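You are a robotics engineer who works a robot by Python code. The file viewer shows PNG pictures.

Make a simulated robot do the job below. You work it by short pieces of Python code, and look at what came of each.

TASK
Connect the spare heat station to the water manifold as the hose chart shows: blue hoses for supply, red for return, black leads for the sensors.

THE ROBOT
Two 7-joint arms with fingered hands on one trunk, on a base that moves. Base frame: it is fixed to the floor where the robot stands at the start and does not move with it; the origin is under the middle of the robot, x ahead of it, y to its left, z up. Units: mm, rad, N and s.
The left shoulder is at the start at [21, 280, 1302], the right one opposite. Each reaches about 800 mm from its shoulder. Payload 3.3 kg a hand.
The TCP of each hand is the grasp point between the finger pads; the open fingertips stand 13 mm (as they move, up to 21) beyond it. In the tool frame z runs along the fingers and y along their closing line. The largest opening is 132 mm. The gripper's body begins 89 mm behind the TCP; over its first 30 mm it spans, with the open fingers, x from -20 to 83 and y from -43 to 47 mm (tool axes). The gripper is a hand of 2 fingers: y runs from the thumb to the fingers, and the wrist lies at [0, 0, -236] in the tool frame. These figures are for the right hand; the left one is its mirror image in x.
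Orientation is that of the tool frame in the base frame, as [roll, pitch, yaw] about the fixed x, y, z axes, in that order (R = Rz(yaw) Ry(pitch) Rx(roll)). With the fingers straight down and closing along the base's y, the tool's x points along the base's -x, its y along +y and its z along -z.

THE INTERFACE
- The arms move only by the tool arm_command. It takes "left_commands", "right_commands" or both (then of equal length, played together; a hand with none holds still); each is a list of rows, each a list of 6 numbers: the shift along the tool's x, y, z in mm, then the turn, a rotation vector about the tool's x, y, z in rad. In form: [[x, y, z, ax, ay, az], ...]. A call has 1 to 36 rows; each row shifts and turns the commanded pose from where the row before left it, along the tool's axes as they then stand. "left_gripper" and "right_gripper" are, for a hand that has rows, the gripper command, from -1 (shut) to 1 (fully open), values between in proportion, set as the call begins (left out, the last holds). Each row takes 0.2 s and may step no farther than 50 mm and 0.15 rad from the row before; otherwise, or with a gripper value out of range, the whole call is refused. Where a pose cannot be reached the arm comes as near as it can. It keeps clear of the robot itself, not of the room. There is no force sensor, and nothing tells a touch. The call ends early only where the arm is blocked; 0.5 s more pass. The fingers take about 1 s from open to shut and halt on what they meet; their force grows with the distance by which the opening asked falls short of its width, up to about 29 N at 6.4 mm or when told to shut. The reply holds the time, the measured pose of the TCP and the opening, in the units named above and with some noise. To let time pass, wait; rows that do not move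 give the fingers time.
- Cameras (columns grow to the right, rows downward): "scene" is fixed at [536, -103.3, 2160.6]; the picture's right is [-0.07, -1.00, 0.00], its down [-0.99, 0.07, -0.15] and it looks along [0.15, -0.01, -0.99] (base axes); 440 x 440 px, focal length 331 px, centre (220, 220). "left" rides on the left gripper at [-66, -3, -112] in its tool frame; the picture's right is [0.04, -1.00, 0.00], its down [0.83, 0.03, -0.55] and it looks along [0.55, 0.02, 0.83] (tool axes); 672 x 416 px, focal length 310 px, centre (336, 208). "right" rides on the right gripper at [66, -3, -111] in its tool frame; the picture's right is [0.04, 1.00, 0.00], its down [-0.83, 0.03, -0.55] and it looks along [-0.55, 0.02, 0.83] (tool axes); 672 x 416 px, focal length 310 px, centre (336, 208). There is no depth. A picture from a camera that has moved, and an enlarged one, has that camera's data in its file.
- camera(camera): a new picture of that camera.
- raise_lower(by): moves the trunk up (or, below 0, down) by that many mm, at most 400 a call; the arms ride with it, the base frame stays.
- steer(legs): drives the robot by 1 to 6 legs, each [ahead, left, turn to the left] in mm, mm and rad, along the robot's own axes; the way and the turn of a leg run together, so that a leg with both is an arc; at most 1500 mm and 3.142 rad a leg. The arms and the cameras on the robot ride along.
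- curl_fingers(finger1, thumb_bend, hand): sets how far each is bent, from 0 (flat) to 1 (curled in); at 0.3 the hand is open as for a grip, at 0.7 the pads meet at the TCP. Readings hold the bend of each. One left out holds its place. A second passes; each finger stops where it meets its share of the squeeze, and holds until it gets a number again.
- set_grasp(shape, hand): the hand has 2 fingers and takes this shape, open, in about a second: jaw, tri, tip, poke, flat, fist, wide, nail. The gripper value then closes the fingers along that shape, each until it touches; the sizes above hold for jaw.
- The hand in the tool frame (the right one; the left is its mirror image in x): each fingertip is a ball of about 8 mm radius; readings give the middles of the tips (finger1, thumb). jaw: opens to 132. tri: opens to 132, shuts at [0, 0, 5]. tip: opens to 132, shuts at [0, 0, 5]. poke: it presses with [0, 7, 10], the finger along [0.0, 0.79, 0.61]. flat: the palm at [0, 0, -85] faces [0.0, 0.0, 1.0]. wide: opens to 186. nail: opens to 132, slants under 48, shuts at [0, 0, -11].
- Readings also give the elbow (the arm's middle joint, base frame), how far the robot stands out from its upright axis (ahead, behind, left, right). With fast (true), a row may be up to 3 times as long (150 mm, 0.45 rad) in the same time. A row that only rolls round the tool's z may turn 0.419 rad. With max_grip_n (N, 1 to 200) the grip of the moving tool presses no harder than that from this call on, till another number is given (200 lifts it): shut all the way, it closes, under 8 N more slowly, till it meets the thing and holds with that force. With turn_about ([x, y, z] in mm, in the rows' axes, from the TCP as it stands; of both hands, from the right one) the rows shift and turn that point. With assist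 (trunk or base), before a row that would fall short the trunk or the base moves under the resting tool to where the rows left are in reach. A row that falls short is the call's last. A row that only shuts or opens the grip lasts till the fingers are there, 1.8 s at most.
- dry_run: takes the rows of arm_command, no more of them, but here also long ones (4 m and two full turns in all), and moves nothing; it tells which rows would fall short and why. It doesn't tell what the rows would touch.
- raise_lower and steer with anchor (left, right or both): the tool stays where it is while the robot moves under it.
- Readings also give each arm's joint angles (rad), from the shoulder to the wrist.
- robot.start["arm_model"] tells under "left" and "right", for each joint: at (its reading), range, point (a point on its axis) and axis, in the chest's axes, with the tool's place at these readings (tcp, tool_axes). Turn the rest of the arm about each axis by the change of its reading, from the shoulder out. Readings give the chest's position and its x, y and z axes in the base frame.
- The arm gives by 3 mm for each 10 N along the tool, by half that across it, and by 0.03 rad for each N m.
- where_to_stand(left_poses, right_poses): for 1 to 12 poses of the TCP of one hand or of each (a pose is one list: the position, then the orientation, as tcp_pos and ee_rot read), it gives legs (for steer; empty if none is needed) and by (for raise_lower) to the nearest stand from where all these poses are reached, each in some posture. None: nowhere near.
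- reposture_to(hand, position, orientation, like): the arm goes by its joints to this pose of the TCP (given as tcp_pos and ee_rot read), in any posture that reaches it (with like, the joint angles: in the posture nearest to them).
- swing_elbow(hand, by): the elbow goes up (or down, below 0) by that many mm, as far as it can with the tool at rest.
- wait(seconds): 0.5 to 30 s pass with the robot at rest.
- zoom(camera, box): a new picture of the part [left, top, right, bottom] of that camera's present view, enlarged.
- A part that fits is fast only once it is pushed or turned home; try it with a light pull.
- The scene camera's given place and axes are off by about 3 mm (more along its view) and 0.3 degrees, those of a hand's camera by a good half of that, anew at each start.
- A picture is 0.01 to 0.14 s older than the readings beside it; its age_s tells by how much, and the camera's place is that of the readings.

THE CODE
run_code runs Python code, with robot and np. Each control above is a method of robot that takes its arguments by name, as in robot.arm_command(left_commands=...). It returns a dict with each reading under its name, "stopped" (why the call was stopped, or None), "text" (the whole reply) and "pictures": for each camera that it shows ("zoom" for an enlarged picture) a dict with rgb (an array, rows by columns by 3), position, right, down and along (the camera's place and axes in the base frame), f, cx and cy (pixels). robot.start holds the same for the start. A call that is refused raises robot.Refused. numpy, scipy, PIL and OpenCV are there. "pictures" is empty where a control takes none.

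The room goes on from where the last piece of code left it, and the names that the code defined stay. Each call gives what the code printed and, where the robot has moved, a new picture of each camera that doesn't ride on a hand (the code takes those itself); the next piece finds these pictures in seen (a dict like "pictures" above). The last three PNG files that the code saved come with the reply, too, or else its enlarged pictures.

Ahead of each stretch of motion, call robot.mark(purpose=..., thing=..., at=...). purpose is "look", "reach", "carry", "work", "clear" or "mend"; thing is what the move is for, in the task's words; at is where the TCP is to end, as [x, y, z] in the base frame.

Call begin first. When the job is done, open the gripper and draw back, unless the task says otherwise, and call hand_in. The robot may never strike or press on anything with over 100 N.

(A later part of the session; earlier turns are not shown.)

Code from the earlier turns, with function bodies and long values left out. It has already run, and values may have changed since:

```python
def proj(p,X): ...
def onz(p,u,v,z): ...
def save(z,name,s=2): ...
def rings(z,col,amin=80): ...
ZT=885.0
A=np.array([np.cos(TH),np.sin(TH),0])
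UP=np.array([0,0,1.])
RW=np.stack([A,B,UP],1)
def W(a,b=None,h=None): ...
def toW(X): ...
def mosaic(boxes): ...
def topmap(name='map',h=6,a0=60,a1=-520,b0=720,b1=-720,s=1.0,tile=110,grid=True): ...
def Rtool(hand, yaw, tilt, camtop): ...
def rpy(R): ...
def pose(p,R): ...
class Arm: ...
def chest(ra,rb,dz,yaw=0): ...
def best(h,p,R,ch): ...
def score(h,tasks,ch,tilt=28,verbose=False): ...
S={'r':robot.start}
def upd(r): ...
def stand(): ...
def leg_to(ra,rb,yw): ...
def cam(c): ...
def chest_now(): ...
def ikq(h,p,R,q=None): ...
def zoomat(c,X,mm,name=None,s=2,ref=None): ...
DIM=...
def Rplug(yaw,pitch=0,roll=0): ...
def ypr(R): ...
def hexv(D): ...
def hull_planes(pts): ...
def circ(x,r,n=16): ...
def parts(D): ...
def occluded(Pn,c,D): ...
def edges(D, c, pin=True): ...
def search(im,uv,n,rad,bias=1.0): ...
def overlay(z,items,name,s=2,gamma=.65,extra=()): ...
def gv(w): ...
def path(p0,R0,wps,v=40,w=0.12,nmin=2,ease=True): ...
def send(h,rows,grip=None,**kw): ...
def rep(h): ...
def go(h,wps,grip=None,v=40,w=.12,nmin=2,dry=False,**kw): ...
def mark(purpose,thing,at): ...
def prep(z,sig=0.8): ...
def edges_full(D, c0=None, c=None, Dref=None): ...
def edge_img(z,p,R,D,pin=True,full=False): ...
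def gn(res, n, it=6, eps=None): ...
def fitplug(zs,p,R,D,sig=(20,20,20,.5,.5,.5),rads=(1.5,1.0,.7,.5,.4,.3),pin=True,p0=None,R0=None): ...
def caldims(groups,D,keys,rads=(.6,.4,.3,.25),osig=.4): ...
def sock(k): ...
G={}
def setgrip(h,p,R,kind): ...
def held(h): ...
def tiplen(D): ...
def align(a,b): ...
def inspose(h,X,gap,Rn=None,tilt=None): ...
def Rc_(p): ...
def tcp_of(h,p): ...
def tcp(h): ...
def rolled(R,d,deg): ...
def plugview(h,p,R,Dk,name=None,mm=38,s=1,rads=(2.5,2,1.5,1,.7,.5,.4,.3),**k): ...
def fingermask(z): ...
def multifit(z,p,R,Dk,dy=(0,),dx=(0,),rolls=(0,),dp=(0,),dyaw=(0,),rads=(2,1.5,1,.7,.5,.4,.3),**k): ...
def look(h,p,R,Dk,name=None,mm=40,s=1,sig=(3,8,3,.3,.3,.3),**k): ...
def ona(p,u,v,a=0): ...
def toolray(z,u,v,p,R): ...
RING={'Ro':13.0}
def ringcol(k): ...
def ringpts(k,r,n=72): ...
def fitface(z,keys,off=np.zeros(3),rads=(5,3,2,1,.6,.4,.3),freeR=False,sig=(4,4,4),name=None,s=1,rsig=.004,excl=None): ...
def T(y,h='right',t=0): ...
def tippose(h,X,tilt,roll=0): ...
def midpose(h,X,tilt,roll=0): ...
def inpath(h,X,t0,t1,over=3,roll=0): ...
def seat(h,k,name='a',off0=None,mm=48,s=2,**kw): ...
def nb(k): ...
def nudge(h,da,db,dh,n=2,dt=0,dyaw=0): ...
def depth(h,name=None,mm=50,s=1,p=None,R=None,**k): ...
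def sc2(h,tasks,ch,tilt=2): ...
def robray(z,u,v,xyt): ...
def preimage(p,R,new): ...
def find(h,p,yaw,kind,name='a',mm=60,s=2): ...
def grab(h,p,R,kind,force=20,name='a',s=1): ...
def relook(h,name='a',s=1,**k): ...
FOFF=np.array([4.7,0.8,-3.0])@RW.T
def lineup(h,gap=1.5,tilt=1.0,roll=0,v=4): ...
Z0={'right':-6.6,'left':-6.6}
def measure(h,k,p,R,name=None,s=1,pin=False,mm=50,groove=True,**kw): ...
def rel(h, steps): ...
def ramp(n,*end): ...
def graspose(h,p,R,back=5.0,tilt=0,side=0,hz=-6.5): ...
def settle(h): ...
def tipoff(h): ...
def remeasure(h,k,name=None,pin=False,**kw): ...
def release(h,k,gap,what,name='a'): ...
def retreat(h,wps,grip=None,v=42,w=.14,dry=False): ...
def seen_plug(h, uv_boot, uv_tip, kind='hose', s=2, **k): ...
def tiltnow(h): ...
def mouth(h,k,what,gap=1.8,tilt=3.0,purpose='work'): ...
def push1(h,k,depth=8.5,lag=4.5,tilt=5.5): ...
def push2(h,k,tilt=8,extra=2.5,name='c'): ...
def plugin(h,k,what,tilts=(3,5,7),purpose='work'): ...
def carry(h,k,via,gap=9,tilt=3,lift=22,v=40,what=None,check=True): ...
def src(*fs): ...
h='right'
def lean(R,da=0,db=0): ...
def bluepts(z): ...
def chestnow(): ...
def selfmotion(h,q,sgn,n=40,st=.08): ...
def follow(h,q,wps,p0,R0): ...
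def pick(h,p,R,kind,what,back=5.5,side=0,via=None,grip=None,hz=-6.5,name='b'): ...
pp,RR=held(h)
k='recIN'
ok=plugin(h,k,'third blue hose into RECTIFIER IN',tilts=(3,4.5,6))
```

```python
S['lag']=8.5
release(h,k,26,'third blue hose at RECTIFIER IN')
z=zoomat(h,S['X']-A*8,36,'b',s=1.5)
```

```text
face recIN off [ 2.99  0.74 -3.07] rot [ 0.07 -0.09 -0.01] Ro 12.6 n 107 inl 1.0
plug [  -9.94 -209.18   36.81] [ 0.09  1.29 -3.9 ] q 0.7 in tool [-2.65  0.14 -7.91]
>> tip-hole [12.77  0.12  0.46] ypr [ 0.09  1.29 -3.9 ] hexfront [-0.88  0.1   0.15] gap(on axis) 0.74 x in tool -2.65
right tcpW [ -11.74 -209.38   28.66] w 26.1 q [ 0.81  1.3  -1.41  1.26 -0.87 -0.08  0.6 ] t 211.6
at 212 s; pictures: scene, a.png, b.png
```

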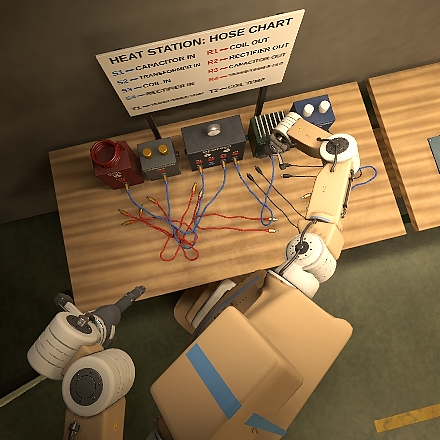

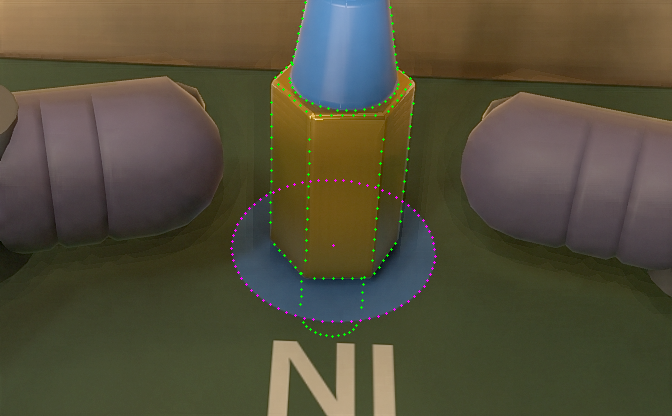

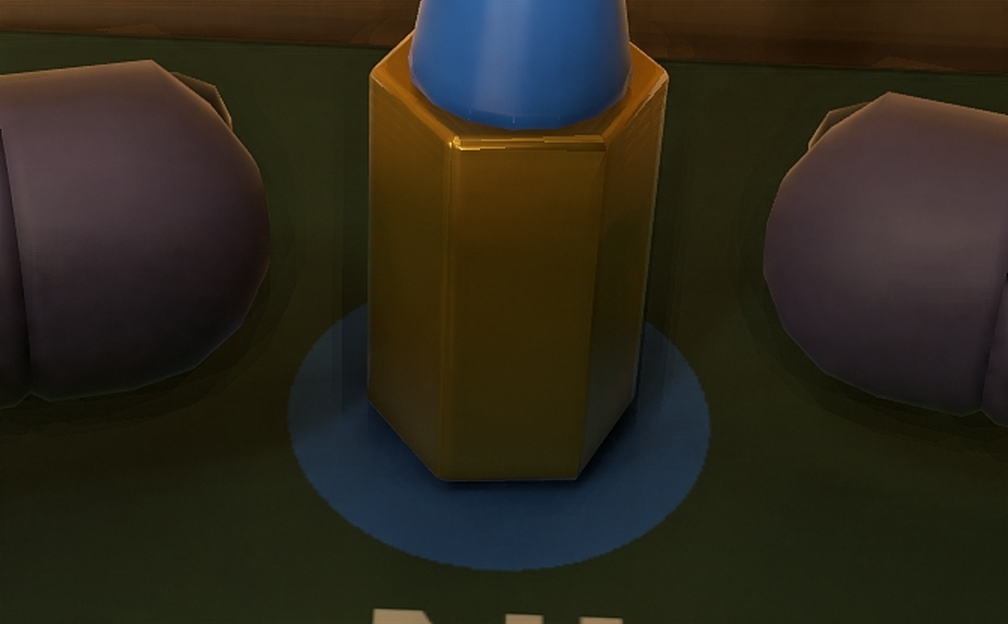

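```python
Z0['right']=-6.6
p0=W(-204,-311,3.5);pg,Rg=graspose(h,p0,Rplug(101),back=5.5)
wp=[(W(-100,-250,85),T(35),30),(pg+UP*42,Rg,25)]
r=retreat(h,wp,dry=True)
if 'every row' in r['text']:
    mark('reach','fourth blue hose, first plug',pg)
    retreat(h,wp)
    save(cam('right'),'b',s=2)
    p,R,q=find(h,p0,101,'hose',name='a',s=1)
```

```text
16 every row is in reach
right fingertips at the last pose, as now bent (base frame): [[777.0, -474.0, 930.0], [818.0, -459.0, 930.0]]
rows 16 err [ 1.42  0.99 -1.26] [ 0.03  0.04 -0.02]
right tcpW [-202.02 -315.51   34.24] w 26.1 q [ 0.52  1.73 -1.76  1.83 -0.33 -0.11 -1.09] t 215.1
found [-200.9  -310.23    1.69] [100.58   0.48   1.54] q 0.56
at 215 s; pictures: scene, b.png, a.png
```

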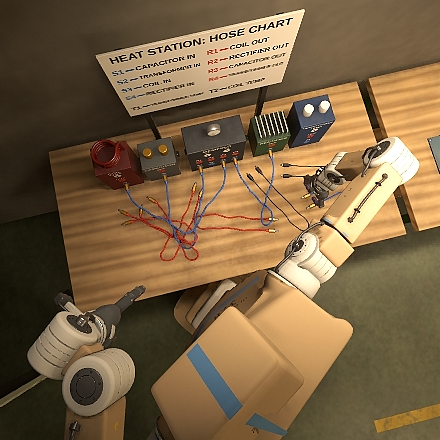

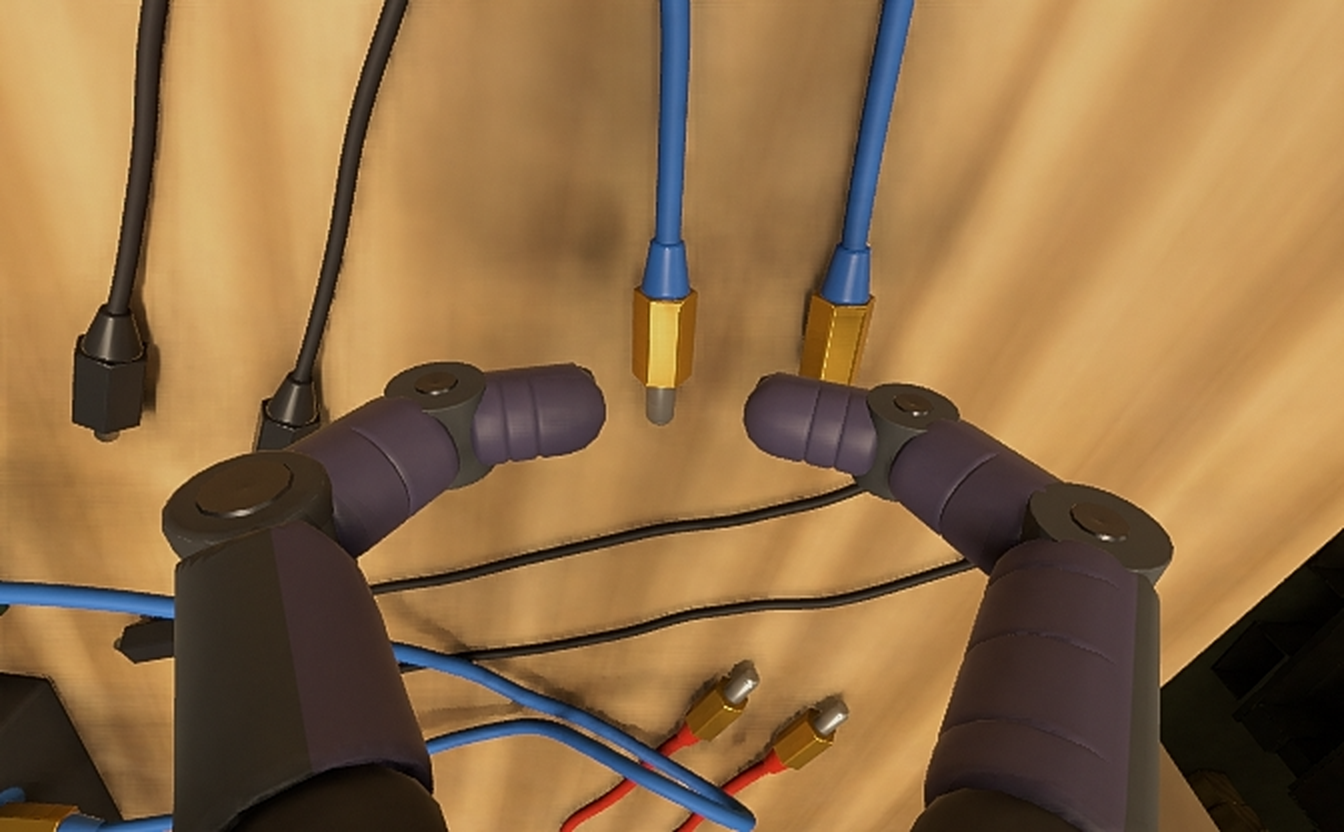

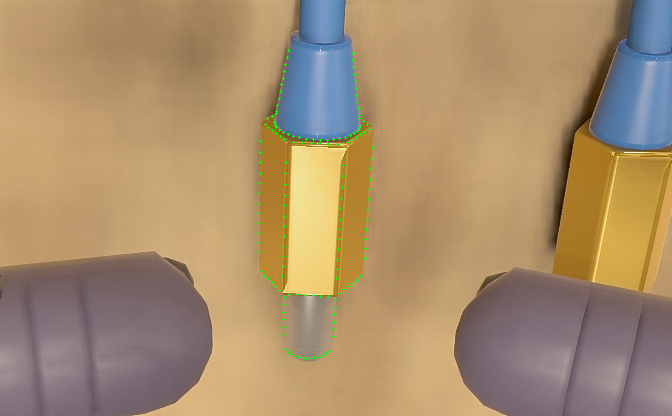

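```python
def pick_twin(h,p,R,kind,what,sg,back=5.5,shift=10,hz=-5.8,name='b',grip=None):
    # sg=+1: slide to the plug's left
    g=lambda side,hz_: graspose(h,p,R,back=back,side=side,hz=hz_)
    pg,Rg=g(sg*shift,hz);mark('reach',what,pg)
    go(h,[(g(sg*1.5,16)[0],Rg,16),(g(sg*2.5,4)[0],Rg,8),(pg,Rg,5)],grip=grip)
    p1,R1,q=look(h,p+Rplug(ypr(R)[0])@[0,sg*max(shift-5.5,0),0],R,DIM[kind],name,mm=48,dy=(-3,0,3),dyaw=(-4,4));pt,Rt=tcp(h);l=Rt.T@(p1-pt);S['pre']=(p1,R1)
    if l[2]>-7.0 or (pt-pg)[2]>3 or q<.3:
        print('CHECK height');return None
    return shut_on(h,p1,R1,kind,name)
def shut_on(h,p1,R1,kind,name='b',force=20):
    pt,Rt=tcp(h);l=Rt.T@(p1-pt);dy=float(np.clip(l[1]+.5,-3,3))
    send(h,[[0,dy/2,0,0,0,0]]*2,grip=0,max_grip_n=force)
    send(h,[[0]*6],grip=0)
    pt,Rt=tcp(h);l=Rt.T@(p1-pt);l[1]=-0.3
    p,R,q=look(h,pt+Rt@l,R1,DIM[kind],name,s=1,mm=48,dy=(-1.5,0,1.5),dyaw=(-3,3));setgrip(h,p,R,kind);rep(h)
    return p,R,q
res=pick_twin(h,p,R,'hose','fourth blue hose, first plug',-1)
save(cam(h),'a',s=1)
```

```text
rows 7 err [-1.24 -2.2   2.21] [-0.22  0.6   0.24]
right tcpW [-191.63 -316.07   -3.7 ] w 26.3 q [ 0.5   1.6  -1.78  1.67 -0.3  -0.07 -1.07] t 216.9
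plug [-197.53 -311.71    1.55] [99.42 -0.19  0.64] q 0.57 in tool [-5.4   5.02 -5.22]
CHECK height
at 217 s; pictures: scene, b.png, a.png
```

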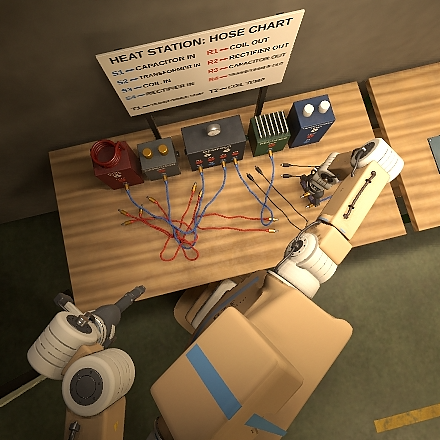

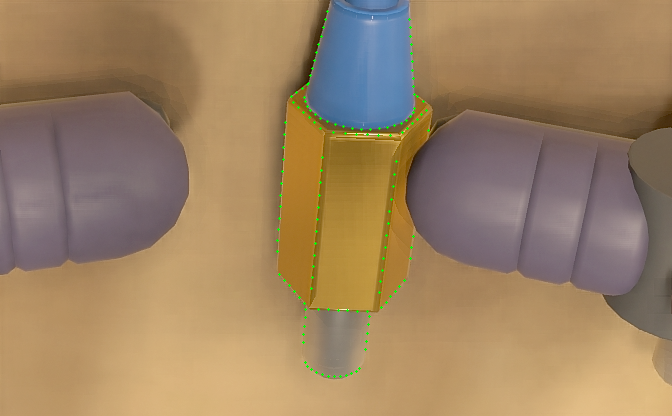

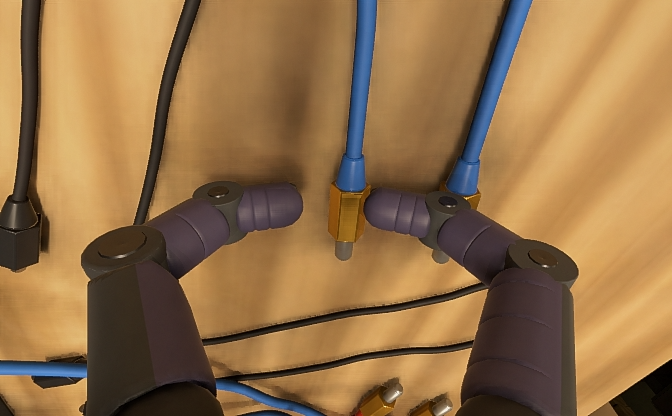

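```python
send(h,[[0,-2.0,1.5,0,0,0],[0,-1.0,2.3,0,0,0]])
p1,R1,q=look(h,*S['pre'],DIM['hose'],'b',mm=48,dy=(-3,0,3),dyaw=(-4,4));pt,Rt=tcp(h);l=Rt.T@(p1-pt);rep(h);S['pre']=(p1,R1)
if l[2]<-7.2: res=shut_on(h,p1,R1,'hose')
```

```text
plug [-195.86 -309.68    2.59] [98.18  0.18 -1.49] q 0.6 in tool [ -5.11   4.56 -10.27]
right tcpW [-190.49 -313.87   -7.71] w 26.9 q [ 0.5   1.58 -1.78  1.66 -0.28 -0.07 -1.07] t 218.4
plug [-192.18 -310.3     4.4 ] [98.73 -0.2  16.32] q 0.62 in tool [ -5.03  -1.8  -12.18]
right tcpW [-193.   -315.58   -7.78] w 10.7 q [ 0.48  1.58 -1.79  1.67 -0.26 -0.08 -1.07] t 220.0
at 220 s; pictures: scene, b.png
```

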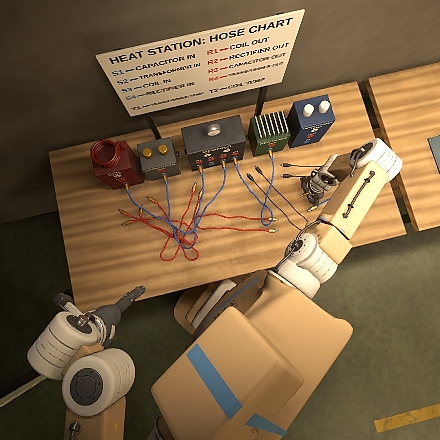

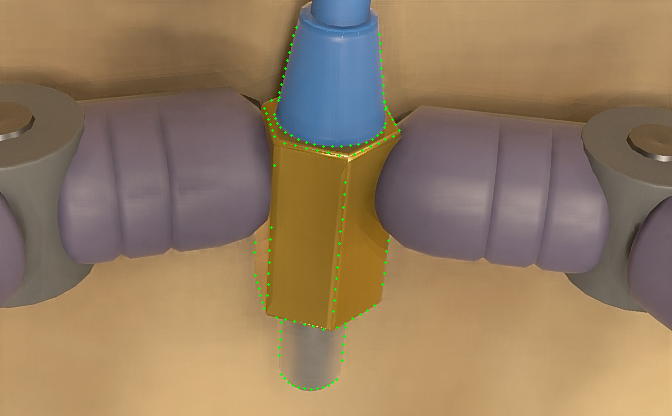

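```python
def carry(h,k,via,gap=9,tilt=3,lift=22,v=40,what=None,purpose='carry'):
    Z0[h]=float(min(-6.6,G[h]['p'][2]+1.0))
    settle(h);pt,Rt=tcp(h);X=sock(k)+FOFF
    pe,Re=tippose(h,X-A*gap,tilt)
    wps=([(pt+[0,0,lift],Rt,12)] if lift else [])+via+[(pe-A*32+UP*10,T(0,h,tilt),32),(pe,Re,15)]
    r=go(h,wps,v=v,w=.14,dry=True)
    if 'every row' not in r['text']: return None
    mark(purpose,what,X-A*16)
    r=go(h,wps,v=v,w=.14)
    p,R,q=relook(h,None,rolls=(0,-15,15),dyaw=(-4,4),dp=(0,),dx=(-1,1))
    if q>.45: Z0[h]=float(np.clip(G[h]['p'][2]+.5,-13,-6.6))
    return measure(h,k,p,R,name='a',pin=True)
k='trIN'
res=carry(h,k,[(W(-140,-335,50),T(55,h,2),30)],tilt=4,what='fourth blue hose to TRANSFORMER IN');print(Z0)
```

```text
19 every row is in reach
right fingertips at the last pose, as now bent (base frame): [[969.0, -469.0, 920.0], [974.0, -494.0, 919.0]]
rows 19 err [ 1.28 -1.16 -0.99] [ 0.02  0.28 -0.13]
right tcpW [ -32.9  -360.26   22.71] w 8.9 q [ 0.67  1.41 -1.6   0.96 -0.63  0.33  0.41] t 224.2
plug [ -28.72 -361.14   34.6 ] [-0.31  4.68 18.67] q 0.62 in tool [ -4.94  -0.86 -11.59]
fingers [[0.2, 10.9, -12.3], [0.0, -13.3, -12.2]]
face trIN off [ 3.22  0.54 -3.71] rot [ 0.03 -0.09 -0.01] Ro 12.6 n 102 inl 1.0
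plug [ -28.78 -361.15   34.71] [-0.31  4.76 18.64] q 0.6 in tool [ -4.89  -0.87 -11.7 ]
>> tip-hole [-6.04 -1.32  0.12] ypr [-0.31  4.76 18.64] hexfront [-19.65  -1.24  -1.01] gap(on axis) 20.6 x in tool -5.2
{'right': -11.089624080365214, 'left': -6.6}
at 224 s; pictures: scene, a.png
```

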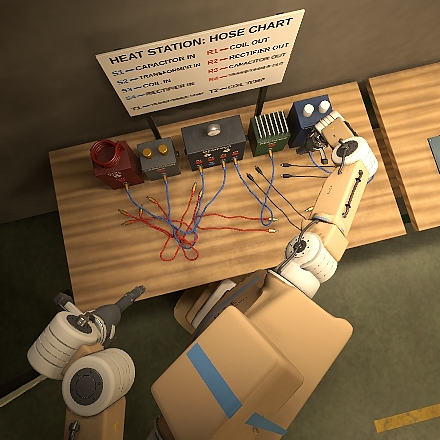

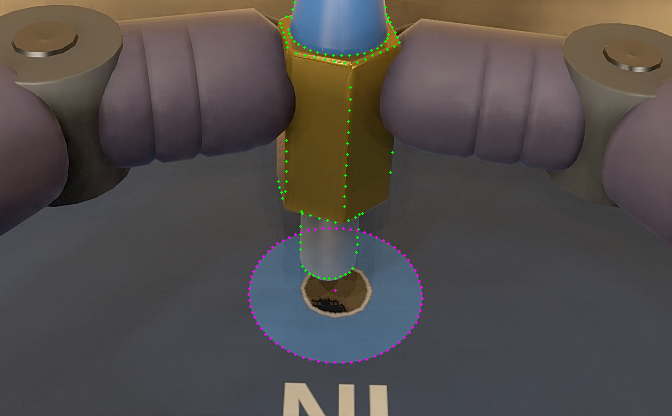

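```python
def measure(h,k,p,R,name=None,s=1,pin=False,mm=50,groove=True,**kw):
    Dk=DIM[G[h]['kind']]
    z=zoomat(h,sock(k)+FOFF+UP*22,95);o=fitface(z,nb(k),FOFF,rads=(4,3,2,1,.6,.4,.3));X=sock(k)+o
    p,R,q=look(h,p,R,Dk,None,mm=mm,pin=pin,**kw);pt,Rt=tcp_of(h,z);c=z['position'];p_fit=p
    if groove:
        d=p-c;l=Rt.T@(p-pt)
        if q>.5: Z0[h]=float(np.clip(.25*Z0[h]+.75*(l[2]+.3),-13.5,-6.4))
        zt=Z0[h]+l[0]*(Rt.T@R[:,0])[2]/(Rt.T@R[:,0])[0];p=p+d*.85*(zt-l[2])/(Rt.T@d)[2]
    f=p+R[:,0]*Dk['L']/2;t=p+R[:,0]*tiplen(Dk);d=f-c;f2=c+d*(X[2]-c[2])/d[2];S['gap']=float((X-f2)@A)
    print('>> tip-hole',(t-X)@RW,'ypr',ypr(R),'hexfront',(f-X)@RW,'gap(on axis)',round(S['gap'],2),'x in tool',round(float((Rt.T@(p-pt))[0]),2))
    if name:
        z=zoomat(h,(p+X)/2,max(50,np.linalg.norm(p-X)+25));z['mask']=fingermask(z);overlay(z,[(p_fit,R,Dk)],name,s=s,extra=[X+RING['Ro']*ringpts(k,1)[1],X])
    S['plug']=(p,R);S['X']=X;S['q']=q
    return p,R,X
ok=plugin(h,k,'fourth blue hose into TRANSFORMER IN',tilts=(4,6,8));print(ok)
```

```text
face trIN off [ 3.51  1.71 -3.38] rot [ 0.02 -0.1  -0.01] Ro 12.6 n 103 inl 0.99
plug [ -23.6  -358.33   34.36] [ 1.08  5.85 17.64] q 0.63 in tool [ -4.98  -0.29 -11.66]
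>> tip-hole [-1.4   0.95  0.19] ypr [ 1.08  5.85 17.64] hexfront [-14.98   0.69  -1.21] gap(on axis) 16.14 x in tool -5.1
tilt 4.1
face trIN off [ 2.27  1.68 -3.84] rot [ 0.04 -0.17 -0.04] Ro 12.6 n 103 inl 1.0
plug [ -15.82 -358.85   35.53] [ 0.    1.52 18.91] q 0.65 in tool [ -4.19  -0.27 -11.34]
>> tip-hole [ 7.97 -0.03 -0.37] ypr [ 0.    1.52 18.91] hexfront [-5.68 -0.03 -0.73] gap(on axis) 6.4 x in tool -4.51
lag 5.0 tilt 5.7
face trIN off [ 2.72  0.76 -3.95] rot [ 0.09 -0.06 -0.01] Ro 12.6 n 97 inl 0.98
plug [  -9.73 -359.65   36.34] [-0.19  0.16 20.  ] q 0.73 in tool [ -3.25  -0.3  -11.41]
>> tip-hole [13.77  0.01 -0.2 ] ypr [-0.19  0.16 20.  ] hexfront [ 0.12  0.06 -0.24] gap(on axis) 0.13 x in tool -3.69
lag 8.1 tilt 7.9
right tcpW [ -11.38 -359.31   24.59] w 8.1 q [ 0.66  1.4  -1.58  0.93 -0.57  0.31  0.43] t 230.4
True
at 230 s; pictures: scene, a.png, b.png, c.png
```

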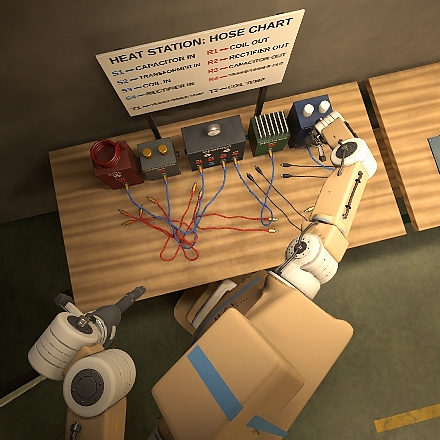

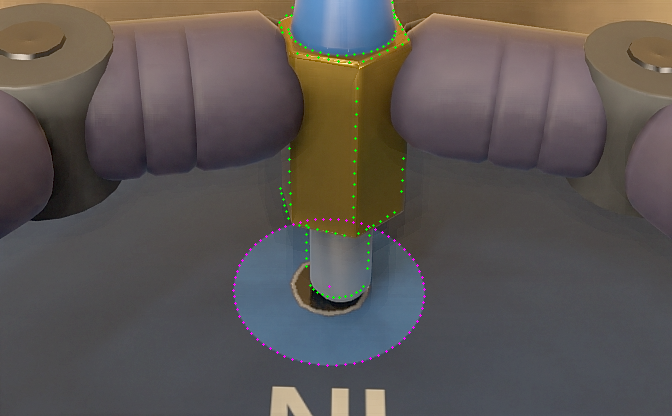

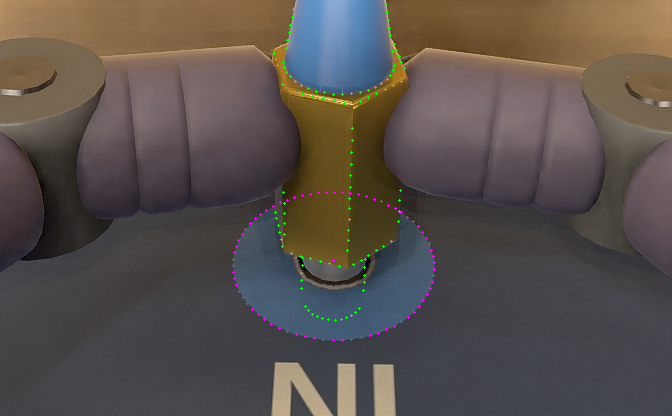

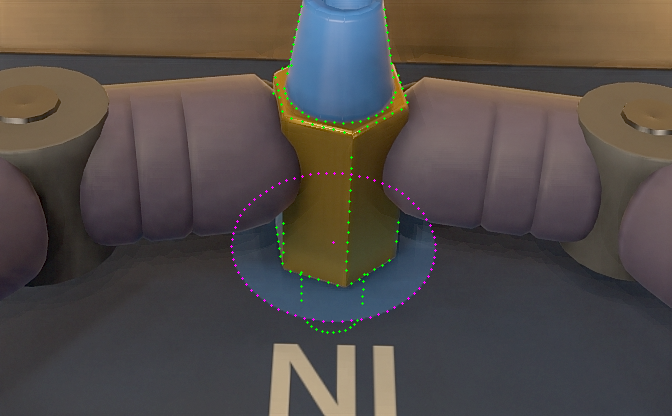

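```python
release(h,k,26,'fourth blue hose at TRANSFORMER IN')
topmap('map');z=zoomat('left',W(-247,-322,3),260,'b',s=1.5)
```

```text
face trIN off [ 2.77  1.06 -3.94] rot [ 0.07 -0.05 -0.03] Ro 12.6 n 108 inl 1.0
plug [  -9.67 -359.27   36.37] [-0.33  0.1  20.87] q 0.68 in tool [ -4.39  -0.96 -10.38]
>> tip-hole [13.26  0.03  0.35] ypr [-0.33  0.1  20.87] hexfront [-0.39  0.11  0.32] gap(on axis) 0.05 x in tool -4.39
right tcpW [ -12.5  -358.23   25.47] w 25.9 q [ 0.64  1.42 -1.57  0.98 -0.55  0.29  0.45] t 232.3
at 232 s; pictures: scene, a.png, map.png, b.png
```

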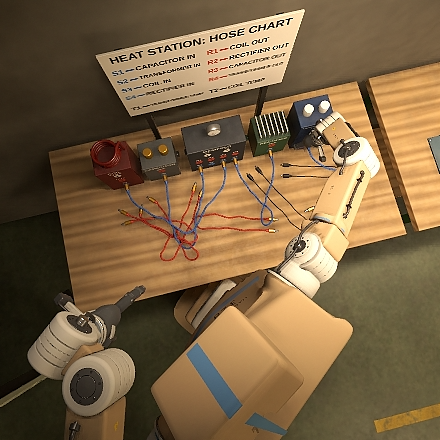

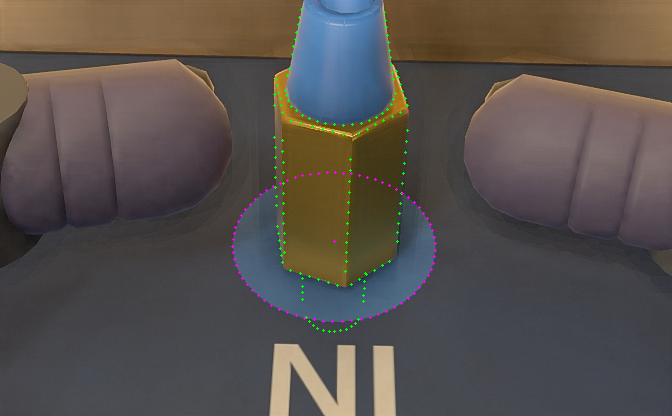

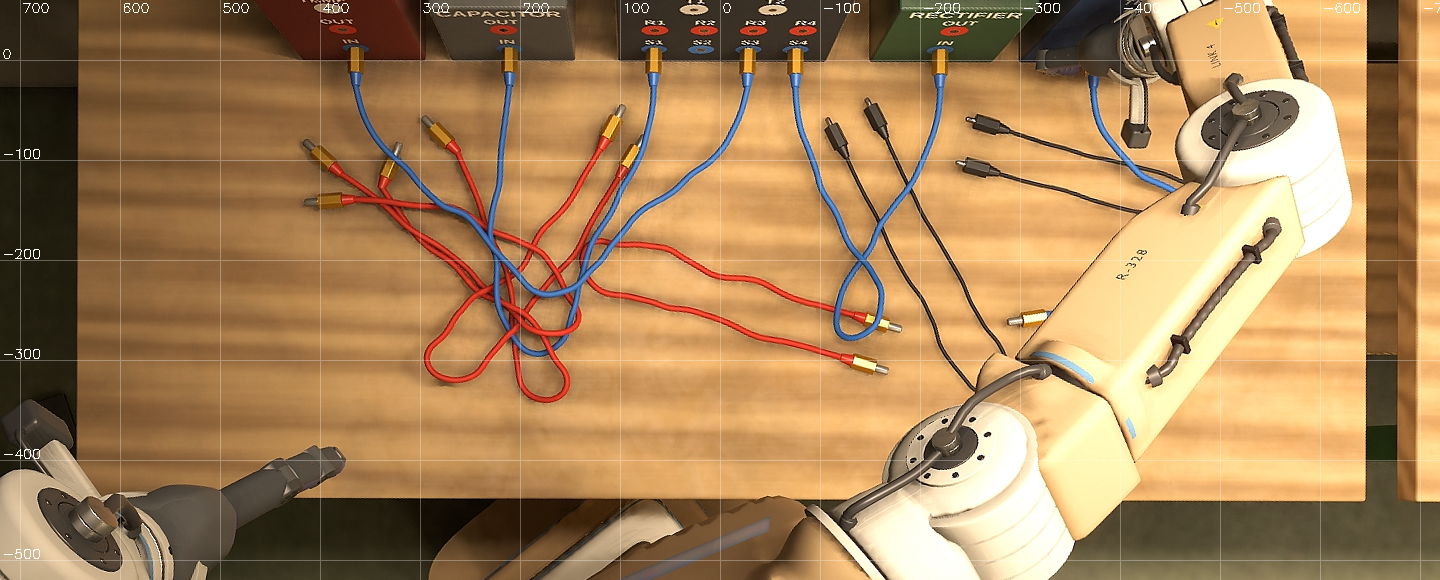

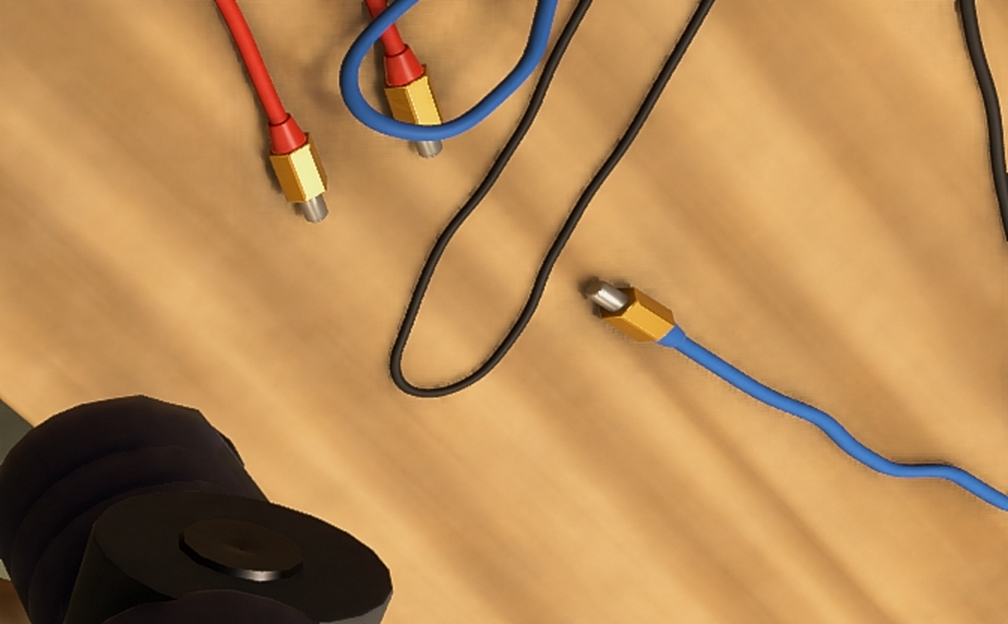

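```python
zl=cam('left');a_=onz(zl,*(np.array(proj(zl,W(-247,-322,3)))),ZT+3)
zz=zoomat('left',W(-247,-322,3),260)
pb=onz(zz,678/1.5,340/1.5,ZT+3.5);ptip=onz(zz,592/1.5,288/1.5,ZT+3.5);d=(ptip-pb)@RW;yaw=np.degrees(np.arctan2(d[1],d[0]));p0=pb+(ptip-pb)*.478;print(toW(p0),yaw)
pg,Rg=graspose(h,p0,Rplug(yaw),back=5.5)
wp=[(W(-120,-350,85),T(35),30),(pg+UP*42,Rg,25)]
r=retreat(h,wp,dry=True)
if 'every row' in r['text']:
    mark('reach','fourth blue hose, second plug',pg)
    retreat(h,wp)
    save(cam('right'),'b',s=1.5)
    p,R,q=find(h,p0,yaw,'hose',name='a',s=1)
```

```text
[-256.15 -311.34    3.5 ] 99.58222943548812
16 every row is in reach
right fingertips at the last pose, as now bent (base frame): [[726.0, -482.0, 930.0], [766.0, -468.0, 930.0]]
rows 16 err [-2.4   1.03  0.5 ] [-0.29  0.08 -0.09]
right tcpW [-258.13 -315.82   36.  ] w 25.8 q [ 0.41  1.76 -1.86  1.98 -0.13 -0.24 -1.09] t 235.8
found [-256.37 -309.36    2.37] [98.98  0.33 -1.09] q 0.55
at 236 s; pictures: scene, b.png, a.png
```

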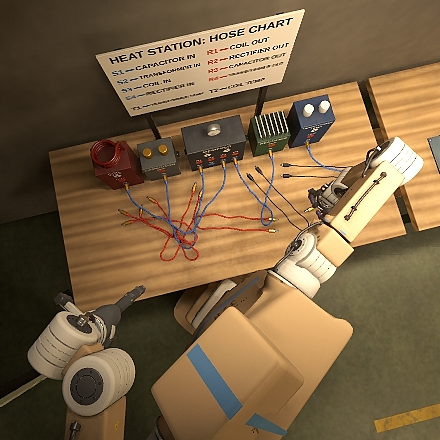

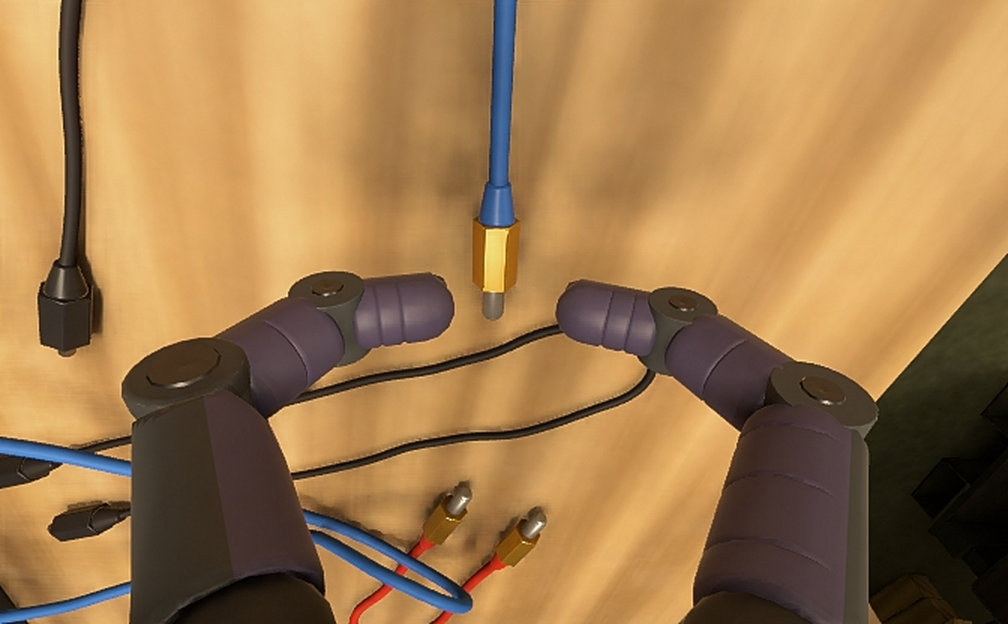

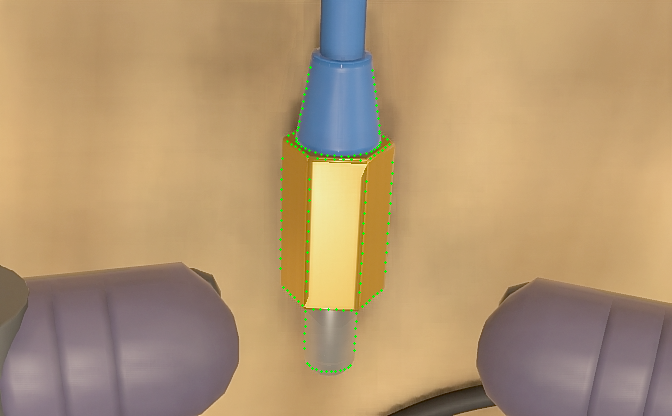

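```python
res=pick(h,p,R,'hose','fourth blue hose, second plug',hz=toW(p)[2]-9.6)
if res is not None and res[2]>.45 and S['r']['right_grip_width']>5:
    k='S2'
    res=carry(h,k,[(W(-235,-230,75),T(85,h,1),35),(W(-175,-70,85),T(50,h,2),35),(W(-112,12,68),T(12,h,3),30)],tilt=4,what='fourth blue hose to S2');print(Z0)
    save(cam(h),'c',s=1)
```

```text
rows 5 err [ 3.31 -0.22  0.59] [ 0.05 -0.43 -0.1 ]
right tcpW [-252.69 -315.08   -6.64] w 26.1 q [ 0.38  1.6  -1.9   1.83 -0.04 -0.23 -1.06] t 237.0
plug [-253.86 -311.28    3.8 ] [98.95 -0.17 -1.06] q 0.55 in tool [ -3.94   0.5  -10.44]
plug [-252.48 -310.25    4.63] [98.86 -0.86  0.47] q 0.56 in tool [ -4.09  -0.92 -11.79]
right tcpW [-252.62 -314.42   -7.17] w 13.4 q [ 0.38  1.6  -1.9   1.83 -0.04 -0.23 -1.06] t 237.9
21 every row is in reach
right fingertips at the last pose, as now bent (base frame): [[903.0, -91.0, 918.0], [908.0, -118.0, 918.0]]
rows 21 err [-0.69 -0.84 -2.  ] [ 0.    0.48 -0.04]
right tcpW [-33.95  23.56  22.16] w 8.8 q [ 1.08  0.76 -1.5   1.14 -1.13 -0.26  0.98] t 242.5
plug [-30.19  22.11  32.36] [ 1.5   2.23 11.17] q 0.66 in tool [-4.38 -1.46 -9.95]
fingers [[0.4, 10.8, -11.8], [0.1, -13.4, -12.4]]
face S2 off [ 3.63 -0.32 -3.87] rot [-0.06 -0.19 -0.18] Ro 12.6 n 220 inl 0.98
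plug [-30.13  22.1   32.28] [ 1.48  2.27 11.12] q 0.65 in tool [-4.44 -1.46 -9.87]
>> tip-hole [-7.81  0.09 -3.18] ypr [ 1.48  2.27 11.12] hexfront [-21.45  -0.26  -3.72] gap(on axis) 24.85 x in tool -4.69
{'right': -9.542042381616062, 'left': -6.6}
at 243 s; pictures: scene, b.png, a.png, c.png
```

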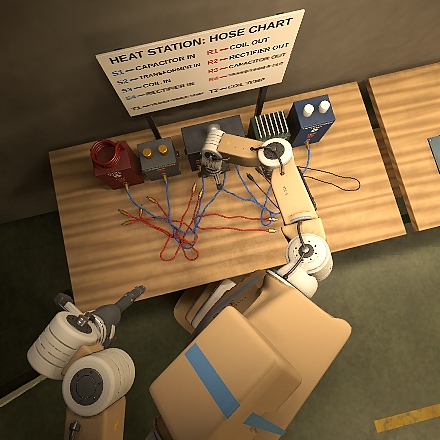

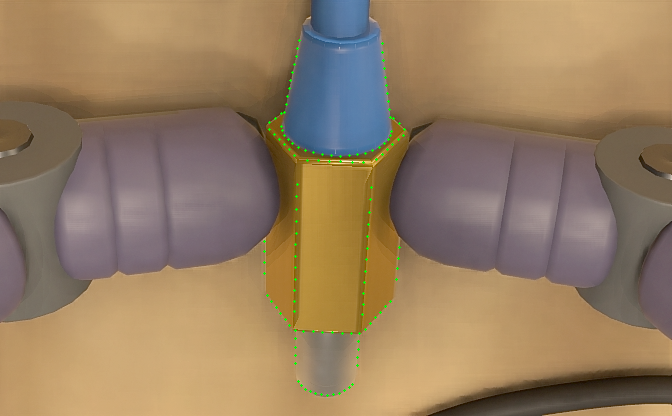

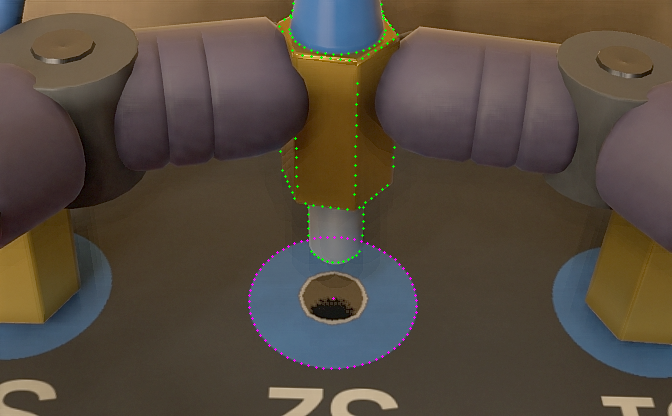

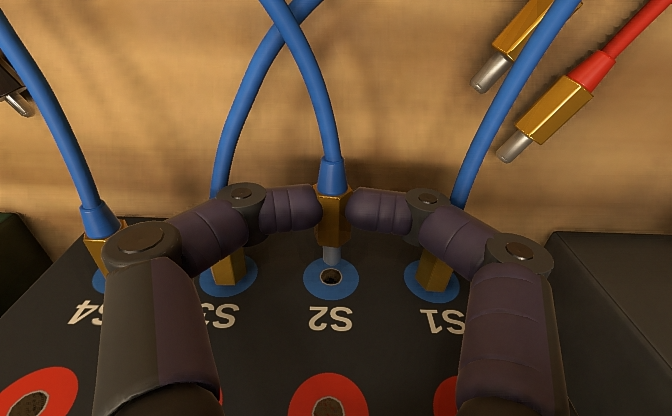

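```python
ok=plugin(h,k,'fourth blue hose into S2',tilts=(4,6,8));print(ok)
```

```text
face S2 off [ 6.14  1.38 -4.35] rot [ 0.1  -0.2  -0.18] Ro 12.6 n 218 inl 0.99
plug [-21.3   24.03  34.4 ] [-0.12  2.78 11.51] q 0.68 in tool [-4.42 -1.49 -9.92]
>> tip-hole [-1.51 -0.41 -0.33] ypr [-0.12  2.78 11.51] hexfront [-15.15  -0.38  -0.99] gap(on axis) 16.06 x in tool -4.66
tilt 3.9
face S2 off [ 4.47  0.65 -3.21] rot [ 0.04 -0.21 -0.19] Ro 12.6 n 171 inl 0.98
plug [-13.29  23.04  35.97] [1.33 1.86 8.93] q 0.71 in tool [-3.73 -1.49 -8.62]
>> tip-hole [ 8.08 -0.02 -0.18] ypr [1.33 1.86 8.93] hexfront [-5.57 -0.33 -0.62] gap(on axis) 6.17 x in tool -3.87
lag 4.9 tilt 5.8
face S2 off [ 3.12  0.15 -2.66] rot [-0.01 -0.26 -0.06] Ro 12.6 n 122 inl 0.98
plug [-9.67 22.79 37.02] [1.   1.87 2.44] q 0.69 in tool [-2.39 -1.28 -8.31]
>> tip-hole [13.15  0.09  0.22] ypr [1.   1.87 2.44] hexfront [-0.49 -0.15 -0.23] gap(on axis) 0.72 x in tool -2.61
lag 8.5 tilt 7.7
right tcpW [-10.9   24.14  28.47] w 4.2 q [ 1.09  0.76 -1.5   1.1  -1.09 -0.29  0.96] t 245.7
True
at 246 s; pictures: scene, a.png, b.png, c.png
```

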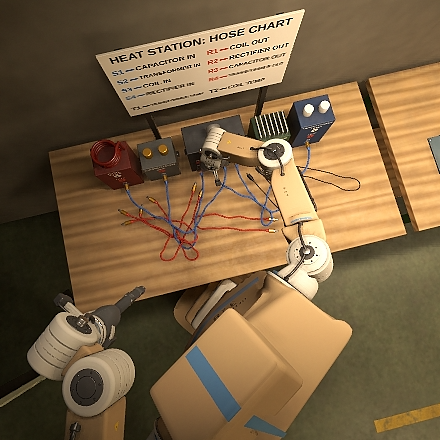

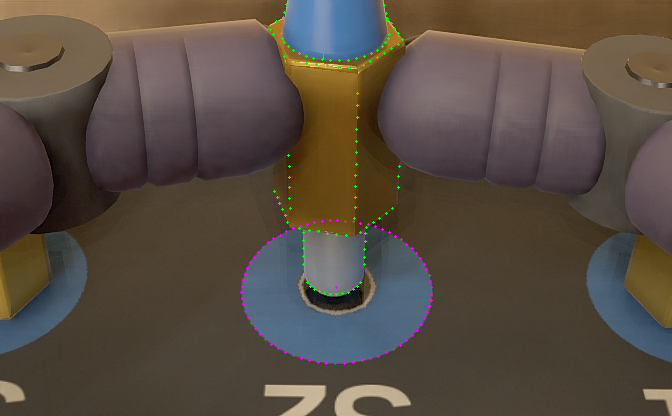

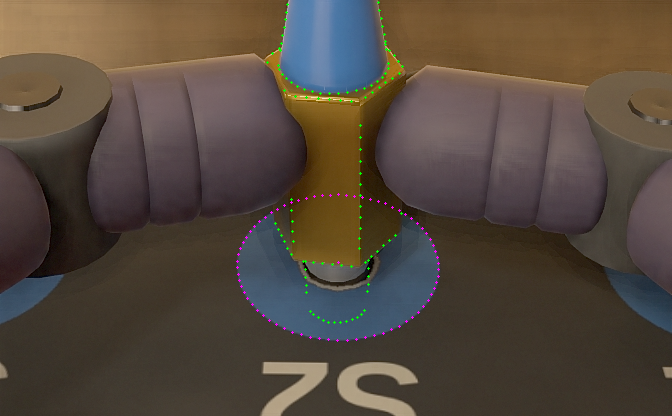

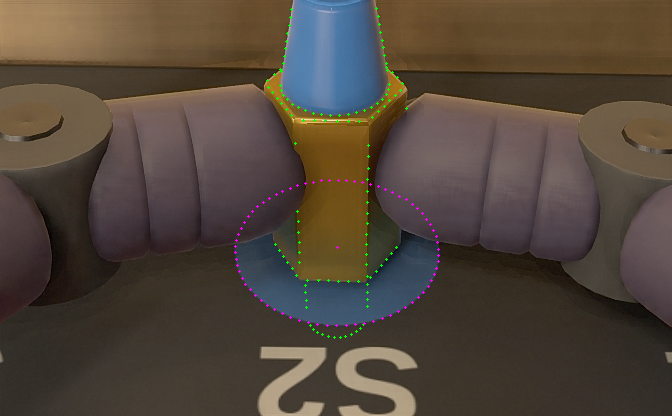

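```python
mark('work','fourth blue hose at S2, light pull',S['X']-A*18)
send(h,rel(h,ramp(3,-(S['lag']+4.5),0,-1.0,0,0)))
measure(h,k,*S['plug'],name='a',groove=False,dx=(0,-2,-4));rep(h)
```

```text
face S2 off [ 4.13  0.59 -2.76] rot [ 0.11 -0.21 -0.09] Ro 12.6 n 127 inl 0.98
plug [-8.89 23.31 37.12] [0.76 1.3  1.84] q 0.69 in tool [-2.99 -1.27 -7.87]
>> tip-hole [12.67  0.06  0.46] ypr [0.76 1.3  1.84] hexfront [-0.98 -0.12  0.15] gap(on axis) 0.82 x in tool -2.99
right tcpW [-10.66  24.7   28.91] w 3.5 q [ 1.09  0.78 -1.49  1.18 -1.1  -0.33  1.01] t 246.8
at 247 s; pictures: scene, a.png
```

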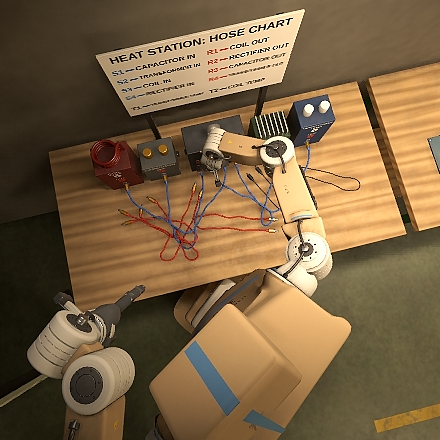

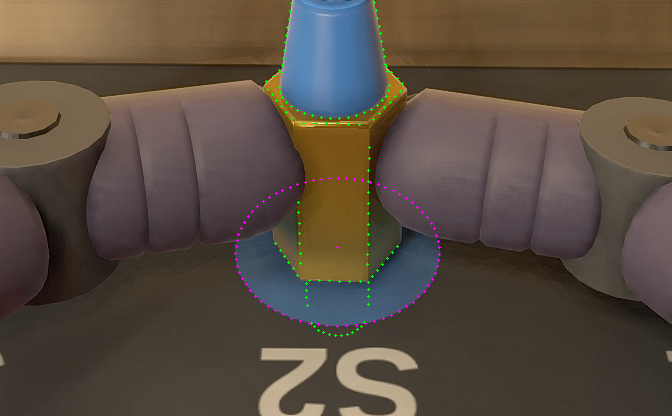

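```python
pt,Rt=tcp(h);mark('clear','fourth blue hose at S2',pt+[0,0,30]-A*14)
send(h,[[0]*6],grip=15,max_grip_n=20)
measure(h,k,*S['plug'],name=None,groove=False);rep(h)
topmap('map');z=zoomat('left',W(-247,-120,3),330,'b',s=2)
```

```text
face S2 off [ 4.83  0.27 -2.94] rot [ 0.06 -0.17 -0.15] Ro 12.6 n 184 inl 0.99
plug [-8.55 23.1  36.79] [0.59 1.58 1.86] q 0.66 in tool [-8.44 -1.81 -5.84]
>> tip-hole [12.31  0.09  0.44] ypr [0.59 1.58 1.86] hexfront [-1.34 -0.05  0.06] gap(on axis) 1.27 x in tool -8.44
right tcpW [-16.02  25.14  29.81] w 13.4 q [ 1.08  0.78 -1.49  1.18 -1.1  -0.34  1.02] t 248.1
at 248 s; pictures: scene, map.png, b.png
```

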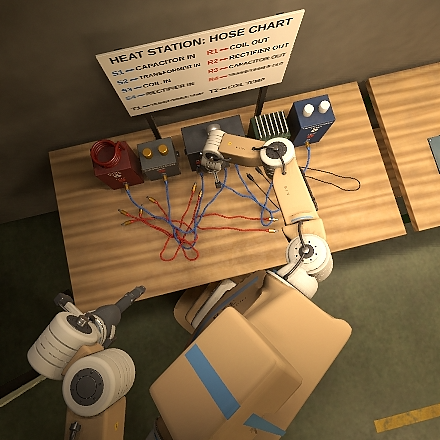

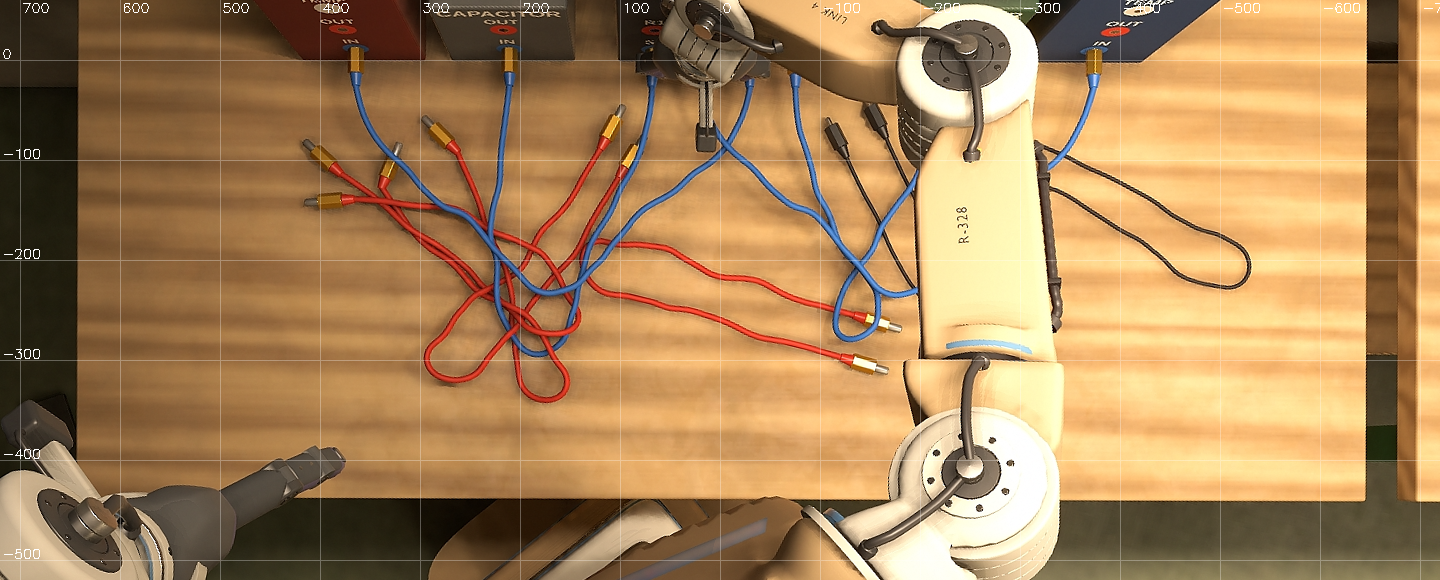

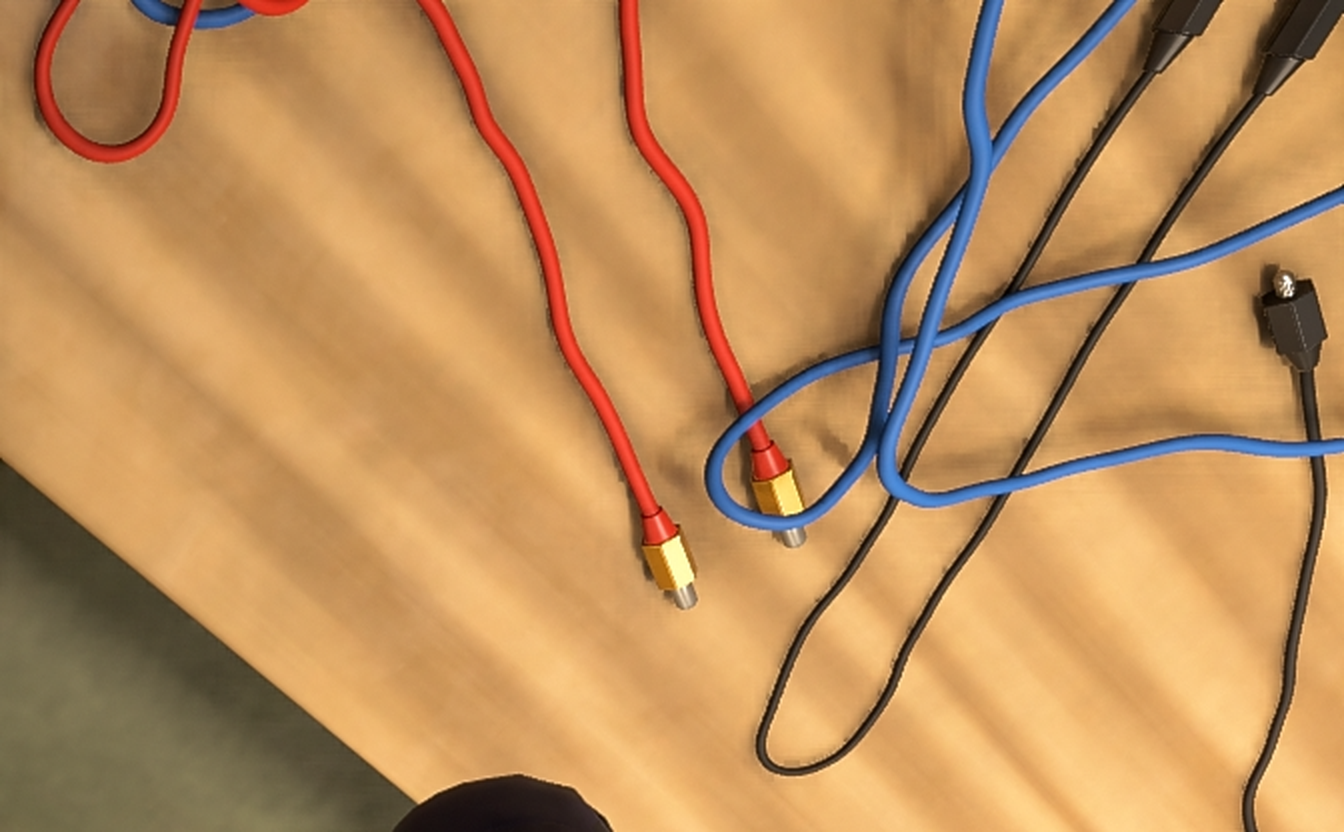

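```python
measure(h,k,*S['plug'],name='a',s=2,groove=False,dx=(0,1,-1),rolls=(0,10));print(S['r']['right_fingertips'])
save(zoomat(h,S['X']-A*10,110),'b',s=2)
```

```text
face S2 off [ 4.83  0.27 -2.94] rot [ 0.06 -0.17 -0.15] Ro 12.6 n 185 inl 0.98
plug [-8.57 23.11 36.81] [0.6  1.52 2.01] q 0.65 in tool [-8.42 -1.8  -5.86]
>> tip-hole [12.29  0.11  0.43] ypr [0.6  1.52 2.01] hexfront [-1.36 -0.04  0.07] gap(on axis) 1.29 x in tool -8.42
[[-0.2, 12.4, -12.5], [-0.2, -16.2, -12.4]]
at 248 s; pictures: a.png, b.png
```

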